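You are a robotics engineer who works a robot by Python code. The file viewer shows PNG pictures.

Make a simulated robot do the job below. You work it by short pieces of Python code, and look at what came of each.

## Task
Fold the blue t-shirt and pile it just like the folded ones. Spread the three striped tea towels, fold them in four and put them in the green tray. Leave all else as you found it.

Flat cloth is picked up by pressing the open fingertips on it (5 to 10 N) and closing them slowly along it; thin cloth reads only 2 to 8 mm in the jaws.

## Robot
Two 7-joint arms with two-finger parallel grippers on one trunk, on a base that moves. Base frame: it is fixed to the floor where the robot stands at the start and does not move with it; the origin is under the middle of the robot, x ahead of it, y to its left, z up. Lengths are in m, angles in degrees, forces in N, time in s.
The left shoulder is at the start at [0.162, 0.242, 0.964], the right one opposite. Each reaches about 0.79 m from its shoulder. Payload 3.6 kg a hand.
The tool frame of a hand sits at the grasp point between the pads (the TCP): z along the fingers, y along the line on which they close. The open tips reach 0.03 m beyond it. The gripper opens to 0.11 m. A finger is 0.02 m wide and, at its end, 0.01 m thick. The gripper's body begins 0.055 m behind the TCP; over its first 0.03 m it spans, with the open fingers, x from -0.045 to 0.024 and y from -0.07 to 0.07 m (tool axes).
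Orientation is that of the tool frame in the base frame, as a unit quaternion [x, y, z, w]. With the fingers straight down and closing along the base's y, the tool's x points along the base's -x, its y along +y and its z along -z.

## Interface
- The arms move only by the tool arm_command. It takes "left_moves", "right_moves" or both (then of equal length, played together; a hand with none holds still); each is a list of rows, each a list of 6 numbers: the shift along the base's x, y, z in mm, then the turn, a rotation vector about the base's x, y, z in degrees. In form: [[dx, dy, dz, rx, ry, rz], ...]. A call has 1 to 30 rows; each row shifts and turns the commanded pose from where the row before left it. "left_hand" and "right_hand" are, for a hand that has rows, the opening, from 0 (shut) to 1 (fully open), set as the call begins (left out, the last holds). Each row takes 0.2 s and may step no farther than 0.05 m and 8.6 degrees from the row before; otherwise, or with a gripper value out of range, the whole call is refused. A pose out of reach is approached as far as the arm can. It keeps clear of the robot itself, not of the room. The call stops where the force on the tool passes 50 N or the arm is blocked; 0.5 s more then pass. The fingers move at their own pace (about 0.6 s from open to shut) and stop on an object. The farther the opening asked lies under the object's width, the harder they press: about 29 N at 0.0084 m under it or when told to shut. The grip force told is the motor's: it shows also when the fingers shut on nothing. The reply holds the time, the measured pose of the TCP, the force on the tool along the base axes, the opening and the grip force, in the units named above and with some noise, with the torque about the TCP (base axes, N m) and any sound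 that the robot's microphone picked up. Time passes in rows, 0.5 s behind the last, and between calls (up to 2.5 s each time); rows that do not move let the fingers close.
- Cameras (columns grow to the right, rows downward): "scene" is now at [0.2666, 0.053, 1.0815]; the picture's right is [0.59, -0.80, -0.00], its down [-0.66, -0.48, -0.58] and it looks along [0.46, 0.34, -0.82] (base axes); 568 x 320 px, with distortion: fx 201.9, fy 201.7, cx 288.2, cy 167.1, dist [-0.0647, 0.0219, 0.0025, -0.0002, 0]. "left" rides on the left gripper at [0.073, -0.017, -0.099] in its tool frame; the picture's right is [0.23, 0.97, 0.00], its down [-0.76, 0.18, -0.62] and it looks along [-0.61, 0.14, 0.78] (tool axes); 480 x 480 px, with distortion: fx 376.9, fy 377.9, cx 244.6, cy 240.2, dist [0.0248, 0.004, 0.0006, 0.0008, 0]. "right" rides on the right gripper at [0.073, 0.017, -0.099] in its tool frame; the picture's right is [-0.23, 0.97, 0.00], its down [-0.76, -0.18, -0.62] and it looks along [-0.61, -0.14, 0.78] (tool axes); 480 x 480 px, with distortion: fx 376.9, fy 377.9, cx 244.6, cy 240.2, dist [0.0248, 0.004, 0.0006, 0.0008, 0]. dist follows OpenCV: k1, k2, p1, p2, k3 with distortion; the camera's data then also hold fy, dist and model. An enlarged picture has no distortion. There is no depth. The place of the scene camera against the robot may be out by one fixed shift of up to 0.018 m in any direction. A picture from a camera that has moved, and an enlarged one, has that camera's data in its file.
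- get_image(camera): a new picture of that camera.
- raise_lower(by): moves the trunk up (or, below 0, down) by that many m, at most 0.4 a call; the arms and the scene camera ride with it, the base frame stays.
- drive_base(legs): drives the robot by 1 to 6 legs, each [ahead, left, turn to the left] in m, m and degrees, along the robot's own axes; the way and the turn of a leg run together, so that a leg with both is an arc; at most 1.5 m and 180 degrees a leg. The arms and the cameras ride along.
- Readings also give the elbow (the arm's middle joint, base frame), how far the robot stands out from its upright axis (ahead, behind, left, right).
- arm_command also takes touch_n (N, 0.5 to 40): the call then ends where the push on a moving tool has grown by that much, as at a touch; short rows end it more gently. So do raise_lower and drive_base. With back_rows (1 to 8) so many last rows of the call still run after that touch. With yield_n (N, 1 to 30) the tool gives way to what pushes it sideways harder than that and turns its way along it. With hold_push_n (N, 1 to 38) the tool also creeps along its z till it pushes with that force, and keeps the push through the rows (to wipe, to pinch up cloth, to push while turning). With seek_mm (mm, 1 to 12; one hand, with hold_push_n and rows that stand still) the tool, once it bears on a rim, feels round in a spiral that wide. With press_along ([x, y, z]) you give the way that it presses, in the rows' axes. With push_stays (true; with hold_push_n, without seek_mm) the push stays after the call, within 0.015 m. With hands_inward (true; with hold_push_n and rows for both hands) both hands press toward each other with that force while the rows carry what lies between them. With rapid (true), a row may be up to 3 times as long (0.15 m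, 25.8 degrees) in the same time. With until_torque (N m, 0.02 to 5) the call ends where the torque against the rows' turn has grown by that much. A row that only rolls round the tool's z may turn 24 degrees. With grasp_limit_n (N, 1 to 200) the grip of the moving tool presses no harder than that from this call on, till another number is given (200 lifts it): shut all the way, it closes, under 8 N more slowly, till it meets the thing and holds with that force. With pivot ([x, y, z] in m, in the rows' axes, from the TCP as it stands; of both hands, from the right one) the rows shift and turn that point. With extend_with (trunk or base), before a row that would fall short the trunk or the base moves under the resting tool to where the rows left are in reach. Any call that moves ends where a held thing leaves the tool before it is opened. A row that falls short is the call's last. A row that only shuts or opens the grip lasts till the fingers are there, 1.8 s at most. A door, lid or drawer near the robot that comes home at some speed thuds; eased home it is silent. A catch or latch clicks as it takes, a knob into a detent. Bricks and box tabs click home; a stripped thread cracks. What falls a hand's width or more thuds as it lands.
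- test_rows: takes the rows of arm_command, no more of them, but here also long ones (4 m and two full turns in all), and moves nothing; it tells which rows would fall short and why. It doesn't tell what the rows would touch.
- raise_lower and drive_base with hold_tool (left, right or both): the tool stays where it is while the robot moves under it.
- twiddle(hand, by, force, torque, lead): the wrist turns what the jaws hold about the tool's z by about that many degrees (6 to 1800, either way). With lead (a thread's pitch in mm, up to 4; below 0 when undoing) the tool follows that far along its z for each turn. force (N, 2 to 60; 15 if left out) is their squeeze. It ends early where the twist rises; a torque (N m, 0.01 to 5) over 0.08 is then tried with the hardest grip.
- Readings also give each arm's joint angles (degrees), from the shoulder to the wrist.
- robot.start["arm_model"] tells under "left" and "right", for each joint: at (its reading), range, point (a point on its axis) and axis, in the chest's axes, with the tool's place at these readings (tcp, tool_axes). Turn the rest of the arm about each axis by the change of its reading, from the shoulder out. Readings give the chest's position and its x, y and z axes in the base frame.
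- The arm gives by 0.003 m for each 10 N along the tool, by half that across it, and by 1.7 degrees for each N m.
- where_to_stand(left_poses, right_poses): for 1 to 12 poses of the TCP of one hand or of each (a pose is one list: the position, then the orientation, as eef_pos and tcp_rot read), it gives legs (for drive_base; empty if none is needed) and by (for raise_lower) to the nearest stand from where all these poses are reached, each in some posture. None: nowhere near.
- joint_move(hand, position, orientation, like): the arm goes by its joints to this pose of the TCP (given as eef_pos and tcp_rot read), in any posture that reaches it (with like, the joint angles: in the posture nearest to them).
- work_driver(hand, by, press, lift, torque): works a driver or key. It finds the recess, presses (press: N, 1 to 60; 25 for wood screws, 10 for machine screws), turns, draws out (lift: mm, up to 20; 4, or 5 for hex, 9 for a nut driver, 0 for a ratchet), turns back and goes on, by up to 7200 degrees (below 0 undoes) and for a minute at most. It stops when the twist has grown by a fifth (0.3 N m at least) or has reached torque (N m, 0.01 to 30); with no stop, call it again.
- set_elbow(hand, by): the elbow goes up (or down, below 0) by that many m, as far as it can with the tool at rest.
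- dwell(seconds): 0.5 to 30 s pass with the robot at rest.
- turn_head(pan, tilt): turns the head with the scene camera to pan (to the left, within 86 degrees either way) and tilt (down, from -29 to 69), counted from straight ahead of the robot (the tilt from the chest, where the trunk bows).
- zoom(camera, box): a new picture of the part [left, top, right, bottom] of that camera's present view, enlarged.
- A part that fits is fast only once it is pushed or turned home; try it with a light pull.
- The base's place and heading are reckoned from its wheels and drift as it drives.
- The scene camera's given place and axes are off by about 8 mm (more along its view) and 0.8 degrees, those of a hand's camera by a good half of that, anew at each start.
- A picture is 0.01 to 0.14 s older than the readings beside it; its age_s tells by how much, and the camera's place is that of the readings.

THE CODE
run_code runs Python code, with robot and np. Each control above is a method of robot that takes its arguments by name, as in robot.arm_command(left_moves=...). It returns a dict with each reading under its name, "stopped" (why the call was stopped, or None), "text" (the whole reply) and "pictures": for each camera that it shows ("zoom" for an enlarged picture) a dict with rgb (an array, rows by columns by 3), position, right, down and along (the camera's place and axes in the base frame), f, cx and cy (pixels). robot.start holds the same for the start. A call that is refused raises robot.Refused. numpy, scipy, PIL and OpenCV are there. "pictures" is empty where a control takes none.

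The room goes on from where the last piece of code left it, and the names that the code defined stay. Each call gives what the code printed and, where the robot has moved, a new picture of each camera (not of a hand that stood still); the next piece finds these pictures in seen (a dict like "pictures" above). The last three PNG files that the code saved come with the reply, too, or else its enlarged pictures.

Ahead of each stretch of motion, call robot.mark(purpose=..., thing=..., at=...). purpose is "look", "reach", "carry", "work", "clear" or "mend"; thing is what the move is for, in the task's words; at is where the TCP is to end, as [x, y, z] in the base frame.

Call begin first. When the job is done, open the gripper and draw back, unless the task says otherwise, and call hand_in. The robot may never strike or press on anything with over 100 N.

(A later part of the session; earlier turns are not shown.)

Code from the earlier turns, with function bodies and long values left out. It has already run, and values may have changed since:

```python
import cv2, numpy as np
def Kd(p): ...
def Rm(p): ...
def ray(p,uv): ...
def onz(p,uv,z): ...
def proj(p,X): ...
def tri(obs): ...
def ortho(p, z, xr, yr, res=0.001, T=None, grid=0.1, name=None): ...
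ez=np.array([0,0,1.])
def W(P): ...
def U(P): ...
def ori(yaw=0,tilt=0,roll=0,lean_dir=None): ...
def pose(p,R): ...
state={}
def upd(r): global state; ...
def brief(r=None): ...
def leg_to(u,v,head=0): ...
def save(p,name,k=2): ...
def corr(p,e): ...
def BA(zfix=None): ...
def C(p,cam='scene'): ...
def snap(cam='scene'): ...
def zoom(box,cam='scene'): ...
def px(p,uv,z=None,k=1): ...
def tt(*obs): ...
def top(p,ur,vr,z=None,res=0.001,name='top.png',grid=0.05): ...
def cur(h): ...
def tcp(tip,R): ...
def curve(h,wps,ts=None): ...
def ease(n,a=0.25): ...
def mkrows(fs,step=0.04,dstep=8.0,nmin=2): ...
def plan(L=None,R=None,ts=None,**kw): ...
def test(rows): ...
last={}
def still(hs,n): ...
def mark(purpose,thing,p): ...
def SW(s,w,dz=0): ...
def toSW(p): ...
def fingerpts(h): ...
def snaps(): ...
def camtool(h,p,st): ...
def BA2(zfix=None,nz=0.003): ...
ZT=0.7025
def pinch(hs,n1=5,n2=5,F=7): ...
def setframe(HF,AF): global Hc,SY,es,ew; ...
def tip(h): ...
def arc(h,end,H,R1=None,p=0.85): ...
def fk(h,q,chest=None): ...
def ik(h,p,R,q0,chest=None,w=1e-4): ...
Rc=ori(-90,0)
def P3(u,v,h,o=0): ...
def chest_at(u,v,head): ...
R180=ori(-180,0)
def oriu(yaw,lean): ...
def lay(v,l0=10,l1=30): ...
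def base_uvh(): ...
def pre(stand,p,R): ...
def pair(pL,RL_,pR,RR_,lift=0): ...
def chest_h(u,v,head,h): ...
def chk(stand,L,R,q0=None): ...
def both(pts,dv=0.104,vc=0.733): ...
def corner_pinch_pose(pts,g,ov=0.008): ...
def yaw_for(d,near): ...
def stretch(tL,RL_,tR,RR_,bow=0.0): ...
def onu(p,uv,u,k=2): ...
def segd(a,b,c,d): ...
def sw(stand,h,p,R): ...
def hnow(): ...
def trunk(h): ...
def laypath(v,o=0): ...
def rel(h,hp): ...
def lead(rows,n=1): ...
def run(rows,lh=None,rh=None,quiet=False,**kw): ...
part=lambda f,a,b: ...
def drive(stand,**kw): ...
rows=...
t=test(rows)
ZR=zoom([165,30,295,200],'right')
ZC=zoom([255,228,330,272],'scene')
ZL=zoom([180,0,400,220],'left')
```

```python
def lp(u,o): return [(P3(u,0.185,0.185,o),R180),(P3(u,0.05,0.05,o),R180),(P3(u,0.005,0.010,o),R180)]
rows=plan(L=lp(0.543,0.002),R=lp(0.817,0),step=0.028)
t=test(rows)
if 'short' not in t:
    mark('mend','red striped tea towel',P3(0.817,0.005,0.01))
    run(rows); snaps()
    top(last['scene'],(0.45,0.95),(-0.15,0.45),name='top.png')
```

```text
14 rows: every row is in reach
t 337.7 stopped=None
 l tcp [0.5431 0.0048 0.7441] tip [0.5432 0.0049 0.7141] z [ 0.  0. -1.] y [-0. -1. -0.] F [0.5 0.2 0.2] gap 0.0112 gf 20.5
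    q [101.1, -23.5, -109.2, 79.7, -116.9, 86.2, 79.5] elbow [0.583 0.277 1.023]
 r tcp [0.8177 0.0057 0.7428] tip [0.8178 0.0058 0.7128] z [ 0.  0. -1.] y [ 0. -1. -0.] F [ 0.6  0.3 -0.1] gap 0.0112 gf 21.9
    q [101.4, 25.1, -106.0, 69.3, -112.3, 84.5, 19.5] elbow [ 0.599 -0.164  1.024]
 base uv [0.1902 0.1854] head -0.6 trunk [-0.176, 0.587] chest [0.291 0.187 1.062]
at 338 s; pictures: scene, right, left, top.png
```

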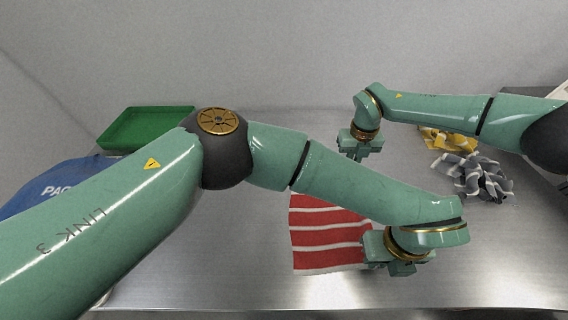

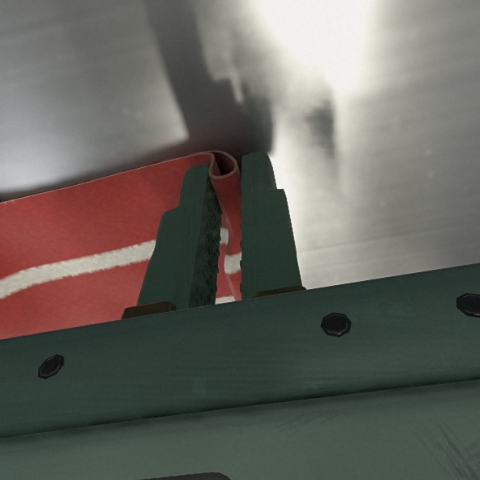

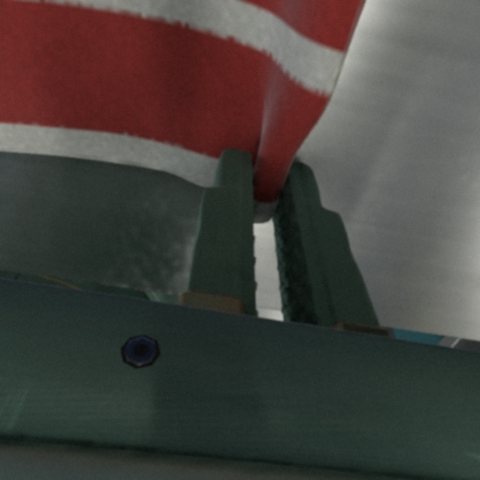

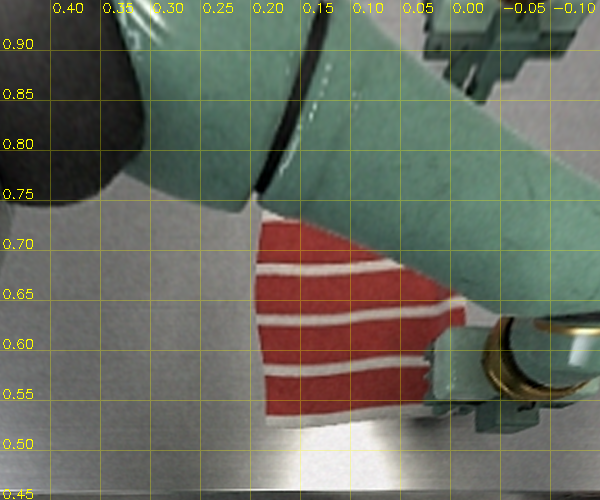

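```python
hL=(P3(0.68,0.178,0.08),Rc); hR=(P3(0.68,-0.005,0.08),Rc)
rows=plan(L=[(P3(0.543,-0.004,0.018),R180),(P3(0.545,-0.008,0.055),R180),(P3(0.60,0.13,0.085),ori(-140)),hL],
          R=[(P3(0.817,-0.004,0.016),R180),(P3(0.815,-0.008,0.055),R180),(P3(0.77,-0.02,0.085),ori(-140)),hR],ts=[0.08,0.25,0.62,1.0],step=0.04)
t=test(rows)
if 'short' not in t:
    mark('clear','red striped tea towel',hL[0])
    run(lead(rows),lh=0.45,rh=0.45); snaps()
    top(last['scene'],(0.45,0.95),(-0.15,0.35),name='top.png')
    top(last['left'],(0.60,0.76),(0.08,0.24),res=0.00025,name='tl.png',grid=0.01,z=ZT+0.003)
    top(last['right'],(0.60,0.76),(-0.08,0.08),res=0.00025,name='tr.png',grid=0.01,z=ZT+0.008)
```

```text
21 rows: every row is in reach
t 343.1 stopped=None
 l tcp [0.6799 0.1785 0.8118] tip [0.6799 0.1787 0.7818] z [ 0.  0. -1.] y [1. 0. 0.] F [0.3 0.6 0.3] gap 0.0491 gf 0.0
    q [97.5, 11.6, -89.8, 94.9, -133.7, 108.7, 139.1] elbow [0.619 0.46  1.011]
 r tcp [ 0.6798 -0.0049  0.8123] tip [ 0.6797 -0.0051  0.7823] z [-0.   -0.01 -1.  ] y [ 1. -0. -0.] F [ 0.7  0.4 -0.1] gap 0.0494 gf 0.2
    q [117.3, 42.3, -114.2, 113.0, -113.5, 85.3, -46.4] elbow [ 0.552 -0.248  1.094]
 base uv [0.1902 0.1854] head -0.6 trunk [-0.176, 0.587] chest [0.29  0.187 1.063]
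at 343 s; pictures: scene, right, left, top.png, tl.png, tr.png
```

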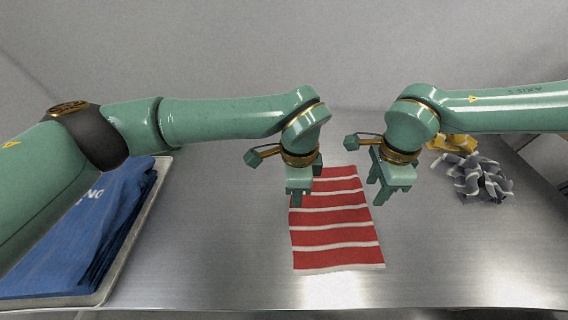

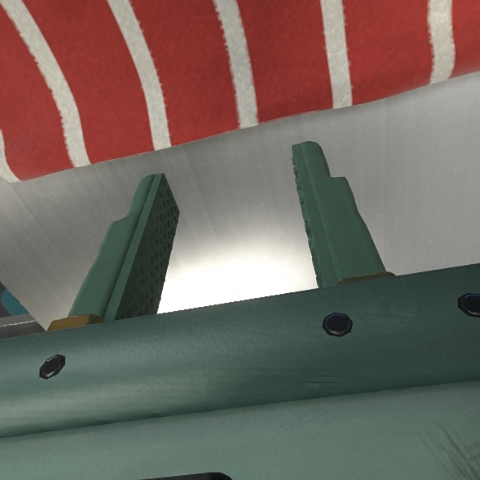

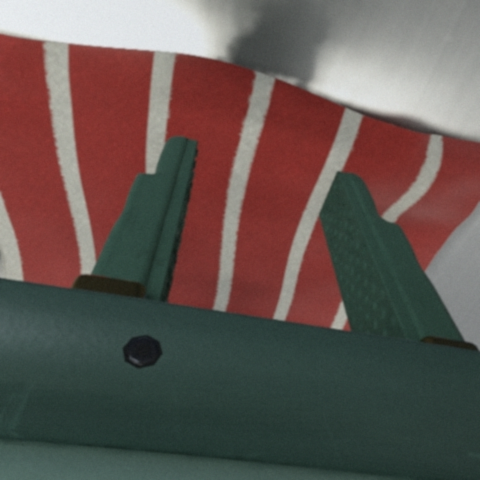

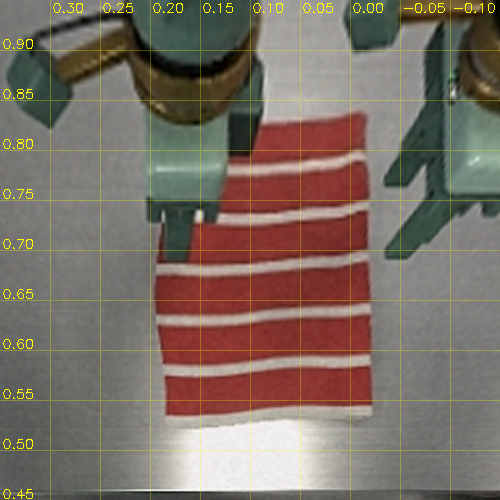

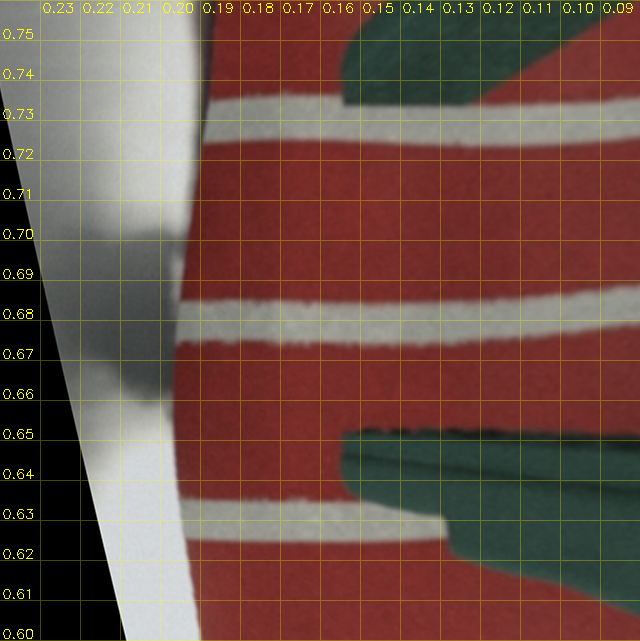

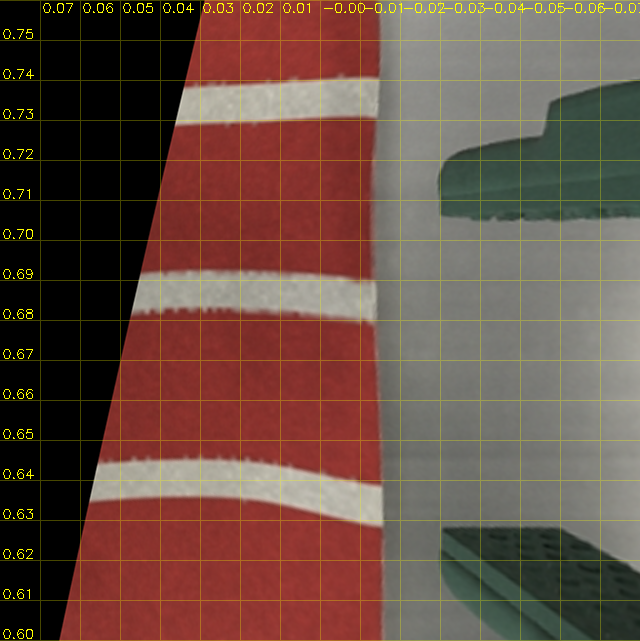

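```python
ZD=zoom([282,245,342,279],'scene'); save(ZD,'ZD.png',2)
g=0.048
pL=P3(0.675,0.167,0.005,0.002); pR=P3(0.681,0.0,0.006)
rows=plan(L=[(pL+0.03*ez,Rc),(pL,Rc)],R=[(pR+0.03*ez,Rc),(pR,Rc)],step=0.025)
t=test(rows)
```

```text
4 rows: every row is in reach
at 343 s; pictures: scene, ZD.png
```

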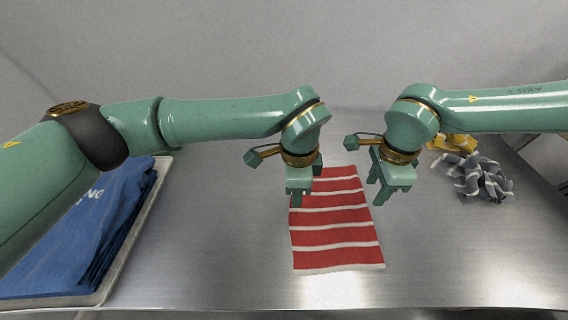

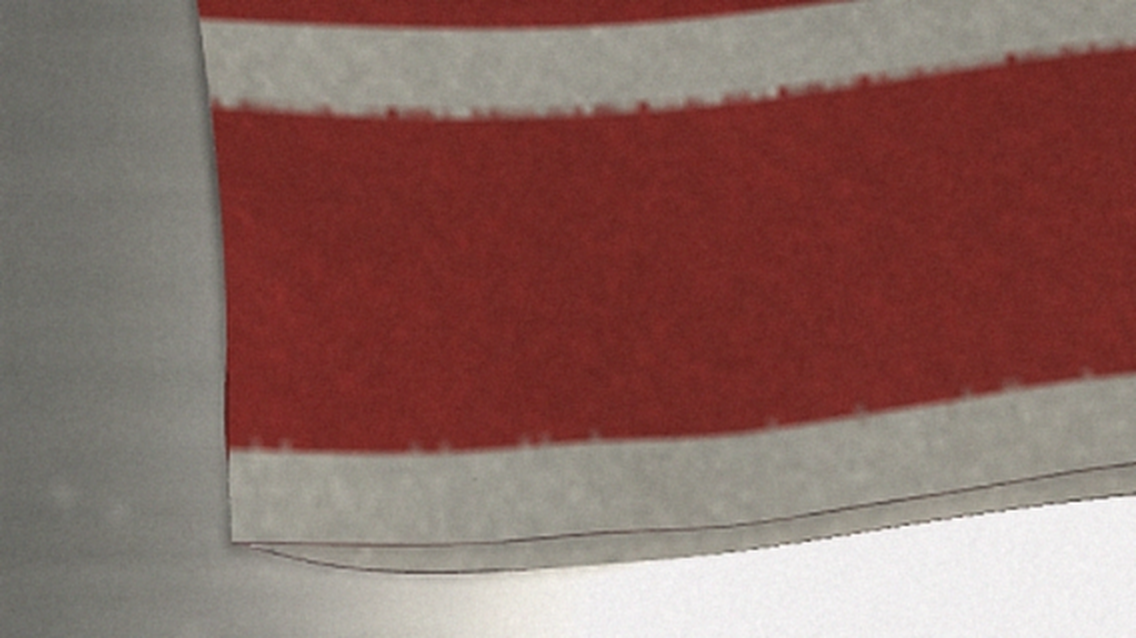

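```python
mark('reach','red striped tea towel',pL)
run(rows,quiet=True)
pinch(['left','right'],4,4,F=8); snaps()
ZL=zoom([170,60,370,260],'left'); save(ZL,'ZL.png',2)
ZR=zoom([130,60,330,260],'right'); save(ZR,'ZR.png',2)
```

```text
push [([0.5, 1.2, 8.0], 0.7335), ([0.7, -0.7, 8.7], 0.7321)]
t 348.0 stopped=None
 l tcp [0.6748 0.1667 0.7336] tip [0.6749 0.1665 0.7036] z [ 0.   -0.01 -1.  ] y [ 1. -0.  0.] F [ 1.  -0.7  7.7] gap 0.0026 gf 25.0
    q [88.6, 9.1, -93.2, 89.6, -138.8, 100.8, 140.9] elbow [0.609 0.447 0.962]
 r tcp [0.6813 0.0009 0.732 ] tip [0.6817 0.0009 0.702 ] z [ 0.01 -0.   -1.  ] y [ 1.   -0.    0.01] F [1.3 0.3 7.7] gap 0.0021 gf 22.7
    q [106.6, 39.2, -116.3, 108.1, -120.7, 76.7, -40.9] elbow [ 0.564 -0.233  1.047]
 base uv [0.1902 0.1854] head -0.6 trunk [-0.176, 0.587] chest [0.289 0.187 1.064]
at 348 s; pictures: scene, right, left, ZL.png, ZR.png
```

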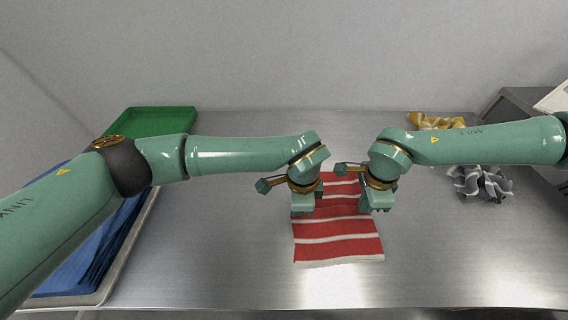

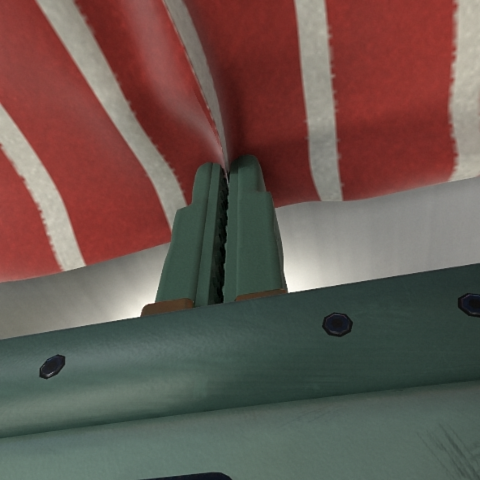

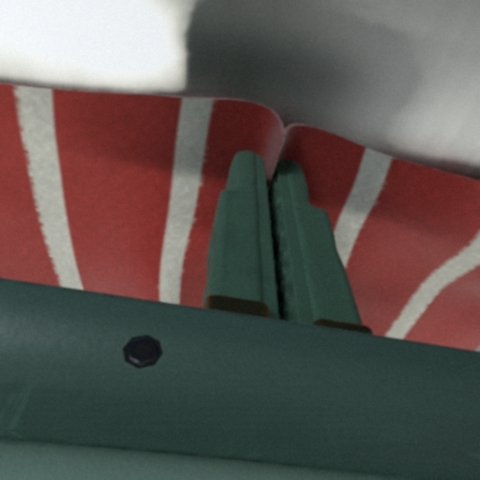

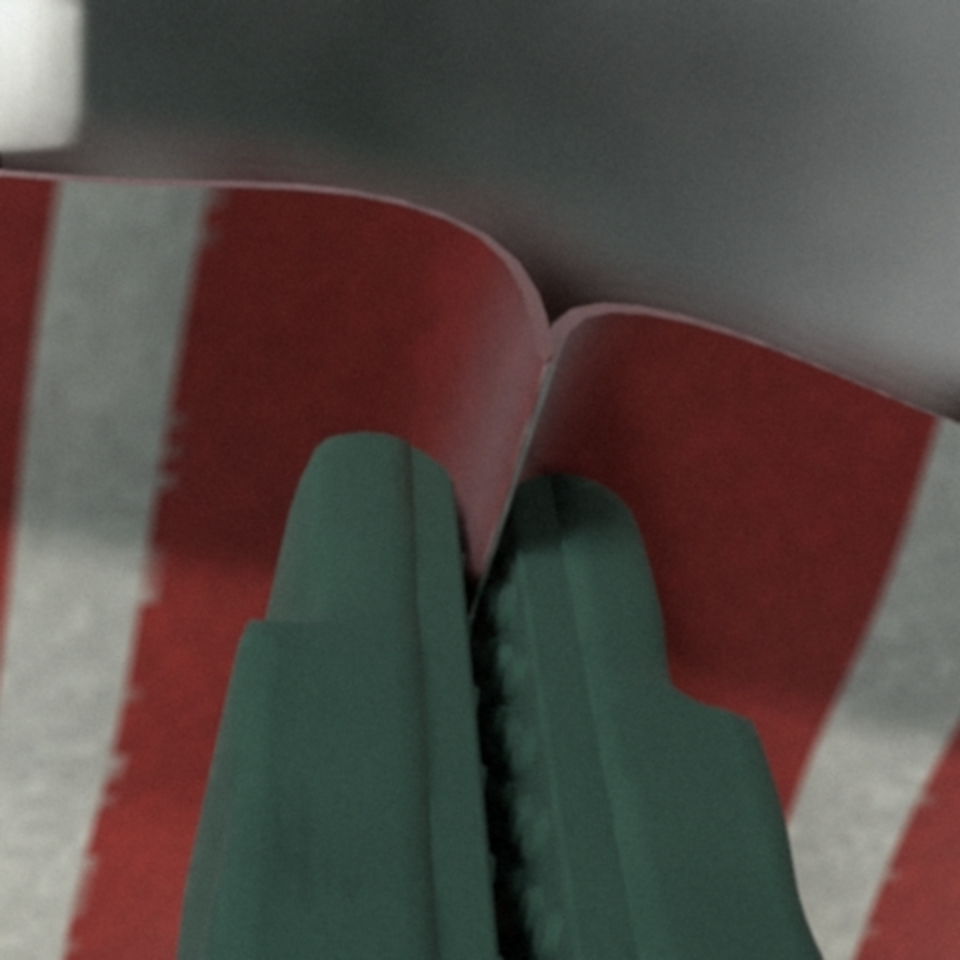

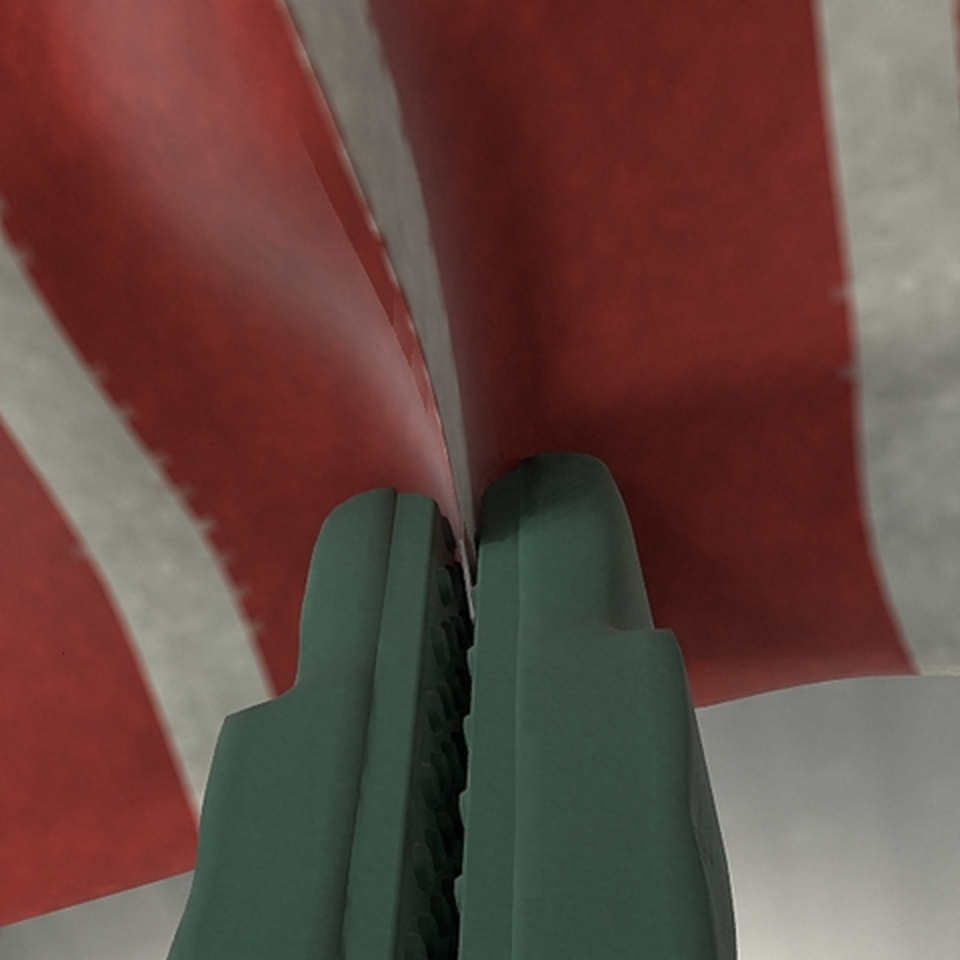

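```python
ST3=(0.29,0.53,10)
sep=np.linalg.norm((tip('left')-tip('right'))[:2]); print(sep)
vR3=0.617; vL3=vR3+sep
R30=oriu(-90,30)
cL=pre(ST3,tcp((0.99,vL3,0.925),R30),R30); cR=pre(ST3,tcp((0.99,vR3,0.925),R30),R30)
print(cL[0],cR[0])
a,b=cur('left')[0],cur('right')[0]
rows=plan(L=[(a+0.13*ez,Rc),cL],R=[(b+0.13*ez,Rc),cR],ts=[0.38,1.0],step=0.035)
t=test(rows)
R40,R10=oriu(-90,38),oriu(-90,10)
chk(ST3+(0.09,),[(tcp((1.075,vL3,0.84),R40),R40),(tcp((0.955,vL3,0.72),R10),R10)],[(tcp((1.075,vR3,0.84),R40),R40),(tcp((0.955,vR3,0.72),R10),R10)])
print(state['stands out'])
if 'short' not in t:
    mark('work','red striped tea towel',cL[0])
    run(rows); snaps()
    ZC=zoom([180,90,380,203],'scene'); save(ZC,'ZC.png',2)
```

```text
0.16572953238169083
[0.91   0.3078 0.951 ] [0.8795 0.1449 0.951 ]
22 rows: every row is in reach
(0.29, 0.53, 10, 0.09) l [1.06 0.78 0.86] [  99.   12.  -83.   47. -135.   65.  103.] err 0.0000 elbow [0.67 0.88 1.02]
(0.29, 0.53, 10, 0.09) l [0.95 0.78 0.75] [  94.   15.  -91.   53. -127.   84.   96.] err 0.0000 elbow [0.65 0.89 0.99]
(0.29, 0.53, 10, 0.09) r [1.06 0.62 0.86] [ 110.   -2. -111.   45. -126.   69.  -41.] err 0.0000 elbow [0.75 0.4  1.07]
(0.29, 0.53, 10, 0.09) r [0.95 0.62 0.75] [ 101.   -0. -109.   50. -114.   80.  -50.] err 0.0000 elbow [0.75 0.39 1.02]
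[0.55, 0.27, 0.32, 0.49]
t 352.9 stopped=None
 l tcp [0.9102 0.3079 0.9462] tip [0.9249 0.3054 0.9201] z [ 0.49 -0.08 -0.87] y [ 0.85 -0.16  0.5 ] F [ 0.3 -0.5  0.2] gap 0.0023 gf 24.5
    q [109.0, 23.1, -84.2, 72.1, -135.2, 88.8, 104.6] elbow [0.609 0.521 1.075]
 r tcp [0.8794 0.1446 0.947 ] tip [0.894  0.142  0.9209] z [ 0.49 -0.09 -0.87] y [ 0.85 -0.16  0.49] F [ 0.6  0.2 -0.3] gap 0.0021 gf 24.0
    q [122.8, 6.8, -107.0, 68.6, -123.0, 86.7, -40.8] elbow [ 0.61  -0.066  1.139]
 base uv [0.1902 0.1854] head -0.6 trunk [-0.176, 0.587] chest [0.291 0.187 1.064]
at 353 s; pictures: scene, right, left, ZC.png
```

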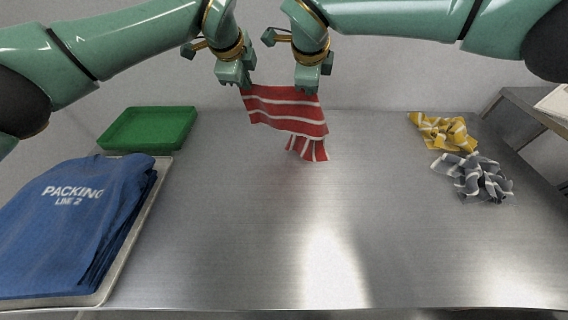

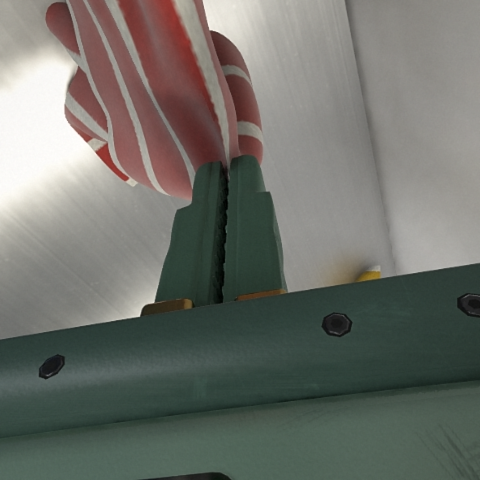

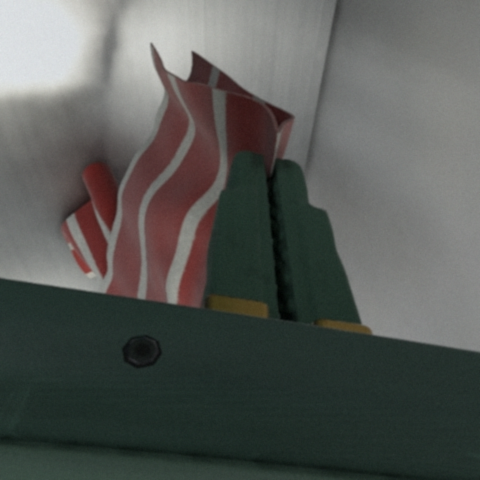

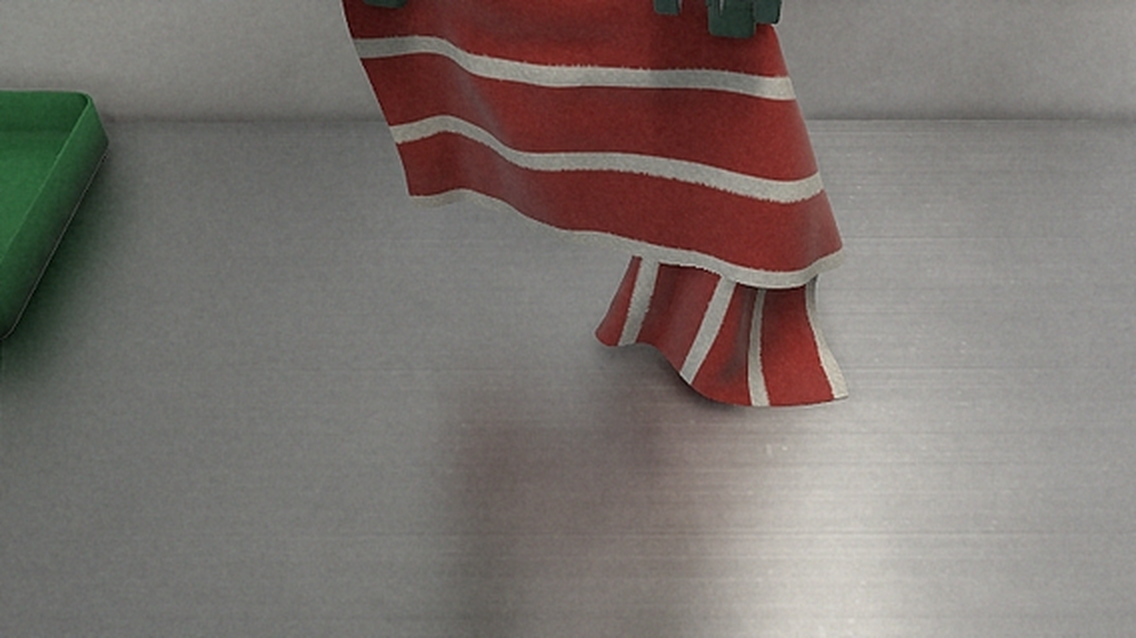

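```python
RLa=ori(-50,78); Rh=oriu(-90,20)
a,Ra_=cur('left'); b=cur('right')[0]
pLa=np.array([0.585,0.275,0.925]); pRh=tcp((0.72,0.10,1.15),Rh)
rows=plan(L=[(a+np.array([-0.02,0.04,0.03]),Ra_),(np.array([0.72,0.36,0.97]),ori(-70,45)),(pLa,RLa)],R=[(b+np.array([-0.005,0,0.02]),cur('right')[1]),((b+pRh)/2+0.03*ez,oriu(-95,25)),(pRh,Rh)],ts=[0.15,0.58,1.0],step=0.04)
t=test(rows)
chk((0.19,0.185,-0.6,0.09),[(pLa,RLa),(tcp((0.72,0.13,0.91),ori(-70,75)),ori(-70,75))],[(pRh,Rh)])
```

```text
20 rows: left hand would fall short: row 16, 17, 18, 19, 20 (row 16: joint 4, 7 at its end (1 is at the shoulder); short by 0.02 m and 4.0 degrees; the last pose is in reach with the trunk moved by 0.1 m; with extend_with the robot looks for a place from which the rows are in reach)
(0.19, 0.185, -0.6, 0.09) l [0.58 0.28 0.92] [  17.   45.  -24.  144. -145.   39.  172.] err 0.0573 elbow [0.35 0.64 0.83]
(0.19, 0.185, -0.6, 0.09) l [0.71 0.16 0.92] [  52.   26.  -42.  118. -132.   55.  154.] err 0.0000 elbow [0.5  0.54 0.83]
(0.19, 0.185, -0.6, 0.09) r [0.71 0.1  1.18] [ 153.   21.  -97.   86. -104.  116.  -64.] err 0.0000 elbow [ 0.52 -0.15  1.27]
at 354 s; pictures: scene
```

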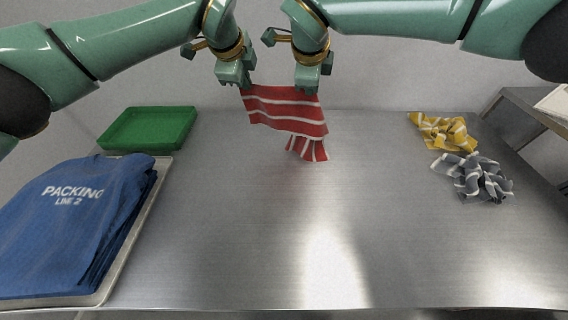

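```python
RLa=ori(-70,75); Rh=oriu(-90,25)
pLa=np.array([0.745,0.30,0.925]); pRh=tcp((0.81,0.10,1.15),Rh)
rows=plan(L=[(a+np.array([-0.02,0.04,0.03]),Ra_),(np.array([0.81,0.36,0.96]),ori(-80,45)),(pLa,RLa)],R=[(b+np.array([-0.005,0,0.02]),cur('right')[1]),((b+pRh)/2+0.03*ez,oriu(-95,27)),(pRh,Rh)],ts=[0.15,0.58,1.0],step=0.04)
t=test(rows)
chk((0.19,0.185,-0.6,0.09),[(pLa,RLa),(tcp((0.81,0.13,0.91),ori(-70,75)),ori(-70,75))],[(pRh,Rh)])
if 'short' not in t:
    mark('mend','red striped tea towel',pLa)
    run(lead(rows),lh=0.5); snaps()
    save(last['left'],'l.png',2)
    ZC=zoom([220,30,440,154],'scene'); save(ZC,'ZC.png',2)
```

```text
19 rows: every row is in reach
(0.19, 0.185, -0.6, 0.09) l [0.74 0.3  0.92] [ 49.  45. -30. 113. -97.  55. 128.] err 0.0000 elbow [0.46 0.63 0.88]
(0.19, 0.185, -0.6, 0.09) l [0.8  0.16 0.92] [  62.   21.  -43.   96. -116.   52.  138.] err 0.0000 elbow [0.54 0.52 0.86]
(0.19, 0.185, -0.6, 0.09) r [0.8  0.1  1.18] [ 148.   15. -100.   69. -108.  109.  -73.] err 0.0000 elbow [ 0.54 -0.11  1.26]
t 358.8 stopped=None
 l tcp [0.7453 0.3001 0.9259] tip [0.7553 0.2729 0.9183] z [ 0.33 -0.91 -0.25] y [ 0.94  0.34 -0.  ] F [-0.3 -1.3  0.8] gap 0.0549 gf 0.0
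    q [56.0, 50.0, -40.9, 112.4, -88.5, 45.5, 129.2] elbow [0.466 0.655 0.907]
 r tcp [0.7976 0.1001 1.1774] tip [0.8101 0.1002 1.1501] z [ 0.42  0.   -0.91] y [ 0.91 -0.    0.42] F [ 0.6  0.3 -0.6] gap 0.0021 gf 23.3
    q [148.6, 15.1, -102.0, 69.2, -106.1, 108.5, -72.8] elbow [ 0.538 -0.11   1.262]
 base uv [0.1902 0.1854] head -0.6 trunk [-0.176, 0.587] chest [0.29  0.187 1.064]
at 359 s; pictures: scene, right, left, l.png, ZC.png
```

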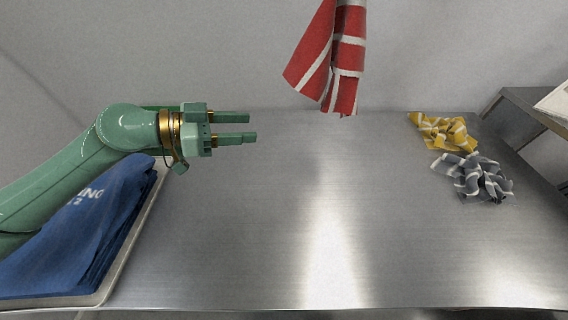

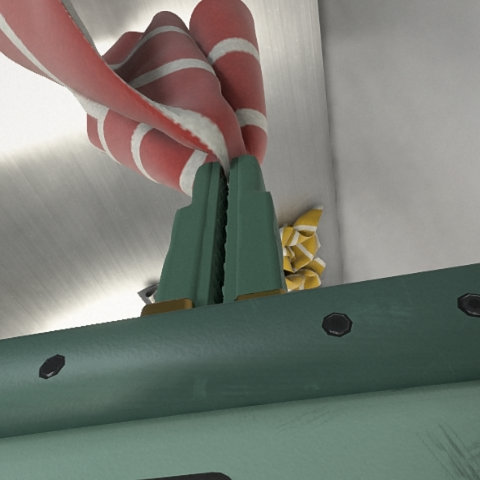

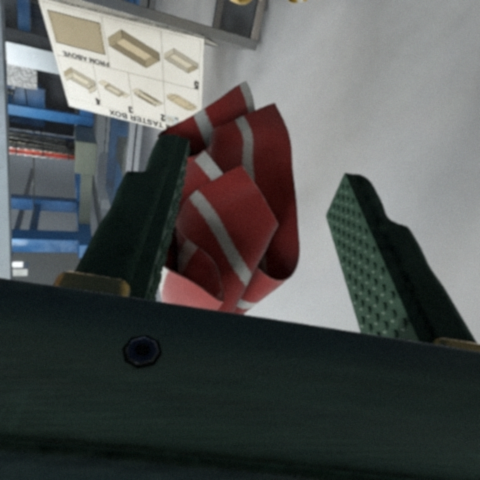

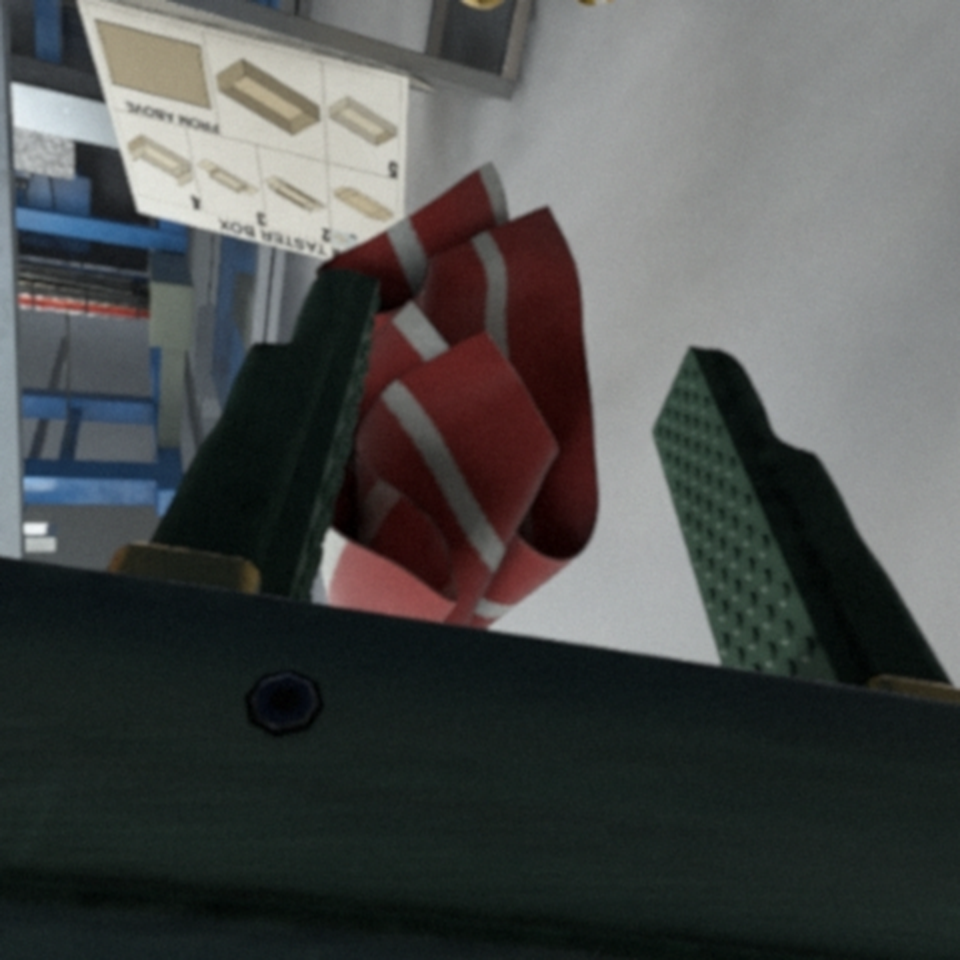

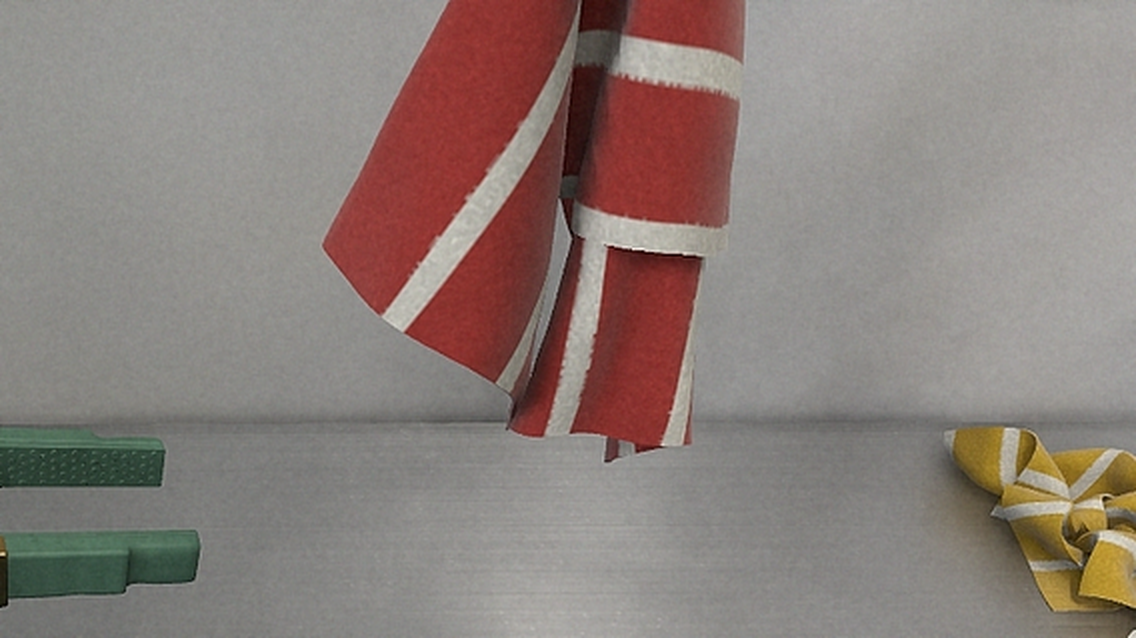

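```python
ZL=zoom([130,60,350,320],'left'); save(ZL,'ZL.png',2)
ZC=zoom([275,60,385,122],'scene'); save(ZC,'ZC.png',2)
ZR=zoom([40,0,300,220],'right'); save(ZR,'ZR.png',2)
```

```text
at 360 s; pictures: ZL.png, ZC.png, ZR.png
```

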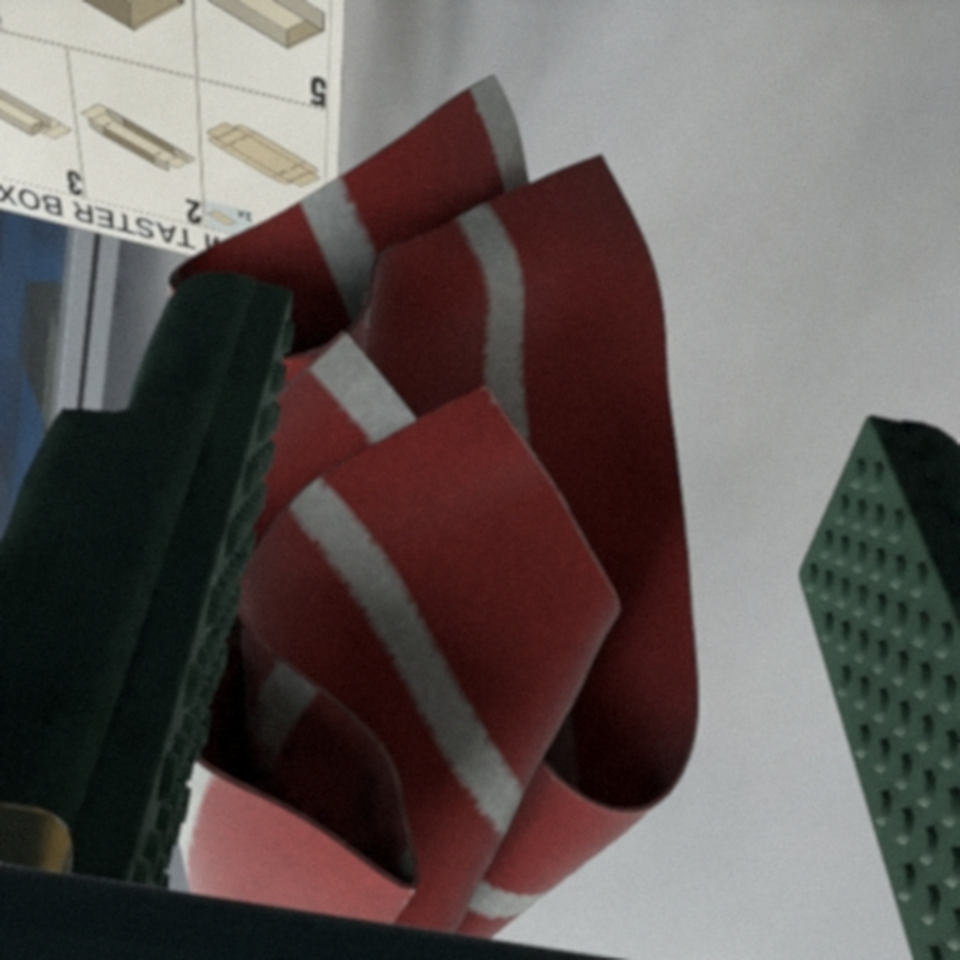

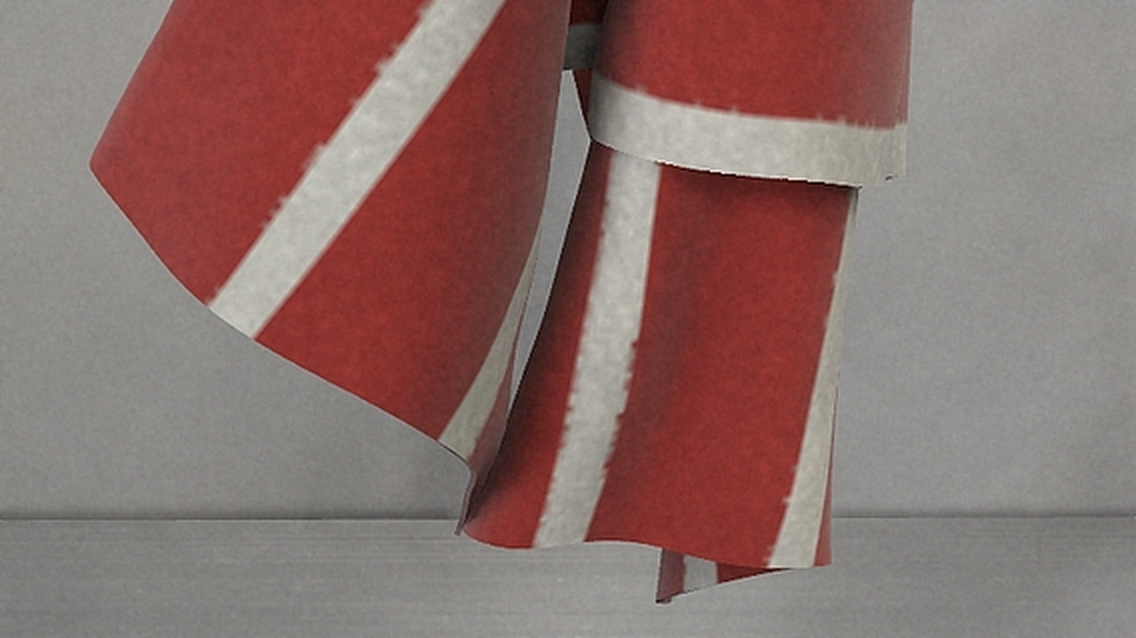

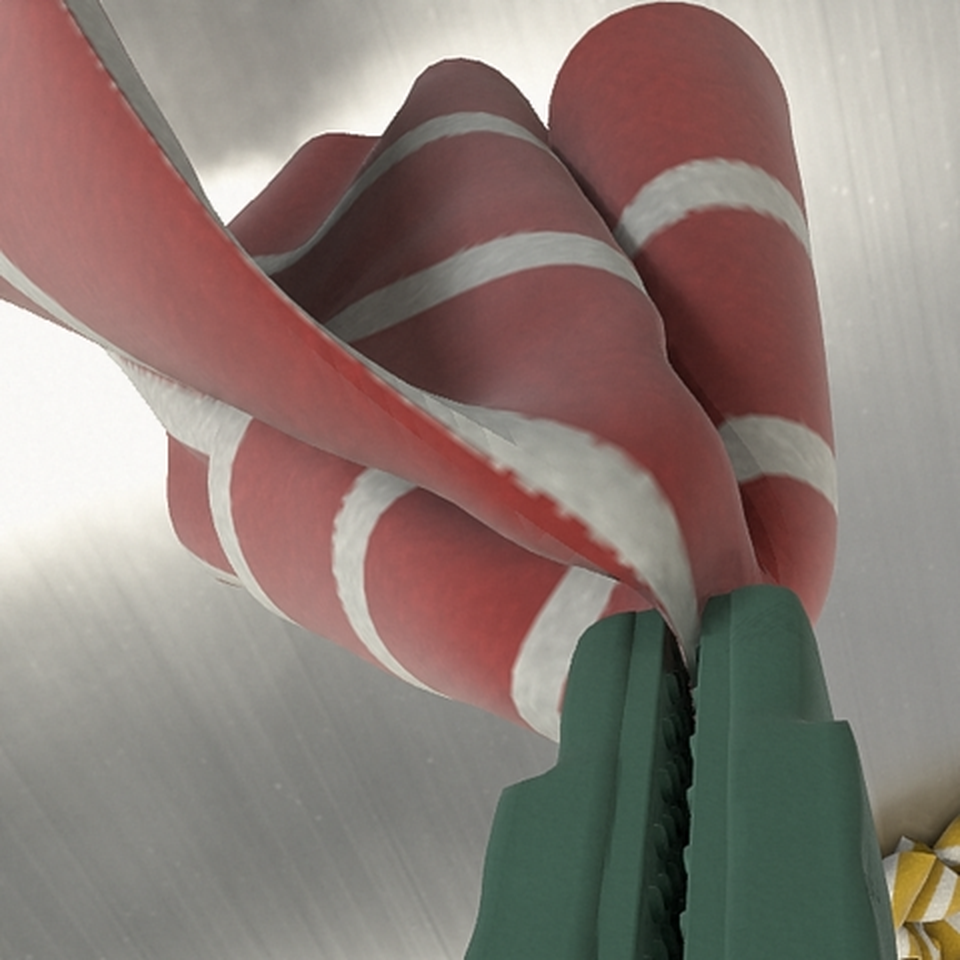

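```python
for n,a_,b_ in [('white low',(494,75),(657,602)),('white low2',(494,75),(458,533)),('red low',(602,155),(657,602)),('red low2',(602,155),(458,533)),('white hi',(346,332),(458,533)),('red hi',(486,389),(458,533)),('ridge',(413,887),(91,163)),('stripe',(205,762),(235,322)),('fold',(172,280),(830,565))]:
    X,res=tt((ZL,a_,2),(ZC,b_,2)); print(n,X.round(4),res.round(4))
def onv(p,uv,v,k=2):
    a=px(p,uv,1.0,k);b=px(p,uv,0.5,k);return a+(b-a)*(v-a[1])/(b[1]-a[1])
for uv in [(494,75),(602,155),(346,332),(486,389),(620,605),(310,490)]:
    print(uv,[onv(ZL,uv,v).round(3) for v in (0.06,0.09,0.12,0.15)])
```

```text
white low [0.8275 0.0689 0.8865] [0.0008 0.0008]
white low2 [0.8162 0.1176 0.8977] [0.0134 0.0134]
red low [0.8473 0.0706 0.8883] [0.015 0.015]
red low2 [0.8353 0.1181 0.8986] [0.0015 0.0015]
white hi [0.7815 0.129  0.938 ] [0.0008 0.0008]
red hi [0.8035 0.1312 0.9358] [0.0125 0.0125]
ridge [0.7835 0.2053 1.0156] [0.0008 0.0008]
stripe [0.7508 0.1801 1.0038] [0.0019 0.0019]
fold [0.7624 0.0564 0.9447] [0.0019 0.0019]
(494, 75) [array([0.832, 0.06 , 0.887]), array([0.819, 0.09 , 0.887]), array([0.806, 0.12 , 0.887]), array([0.793, 0.15 , 0.887])]
(602, 155) [array([0.865, 0.06 , 0.899]), array([0.849, 0.09 , 0.898]), array([0.833, 0.12 , 0.897]), array([0.817, 0.15 , 0.896])]
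(346, 332) [array([0.807, 0.06 , 0.952]), array([0.796, 0.09 , 0.946]), array([0.785, 0.12 , 0.94 ]), array([0.775, 0.15 , 0.935])]
(486, 389) [array([0.847, 0.06 , 0.961]), array([0.833, 0.09 , 0.955]), array([0.818, 0.12 , 0.948]), array([0.804, 0.15 , 0.942])]
(620, 605) [array([0.905, 0.06 , 1.02 ]), array([0.885, 0.09 , 1.008]), array([0.866, 0.12 , 0.996]), array([0.846, 0.15 , 0.984])]
(310, 490) [array([0.804, 0.06 , 0.993]), array([0.794, 0.09 , 0.984]), array([0.783, 0.12 , 0.974]), array([0.773, 0.15 , 0.965])]
at 360 s; pictures: none, as the robot has not moved
```

```python
Rh2=oriu(-15,25); pRh2=tcp((0.81,0.10,1.15),Rh2)
pLb=np.array([0.775,0.265,0.915])
rows=plan(L=[(pLb,RLa)],R=[(pRh2,Rh2)],dstep=7)
t=test(rows)
if 'short' not in t:
    mark('mend','red striped tea towel',pLb)
    run(rows); snaps()
    ZL=zoom([110,30,390,310],'left'); save(ZL,'ZL.png',2)
    ZC=zoom([265,50,405,129],'scene'); save(ZC,'ZC.png',2)
```

```text
14 rows: every row is in reach
t 362.8 stopped=None
 l tcp [0.7746 0.265  0.9148] tip [0.7845 0.2378 0.9069] z [ 0.33 -0.91 -0.26] y [0.94 0.34 0.  ] F [-0.4 -1.3  0.5] gap 0.0549 gf 0.1
    q [60.8, 42.3, -45.7, 105.2, -93.3, 45.7, 130.3] elbow [0.499 0.622 0.898]
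 r tcp [0.797  0.1004 1.1778] tip [0.8099 0.1005 1.1507] z [ 0.43  0.   -0.9 ] y [0.23 0.97 0.11] F [ 0.4  0.2 -0.3] gap 0.0021 gf 23.3
    q [150.9, 14.9, -105.7, 70.1, -101.6, 104.7, -146.4] elbow [ 0.531 -0.11   1.27 ]
 base uv [0.1902 0.1854] head -0.6 trunk [-0.176, 0.587] chest [0.29  0.187 1.064]
at 363 s; pictures: scene, right, left, ZL.png, ZC.png
```

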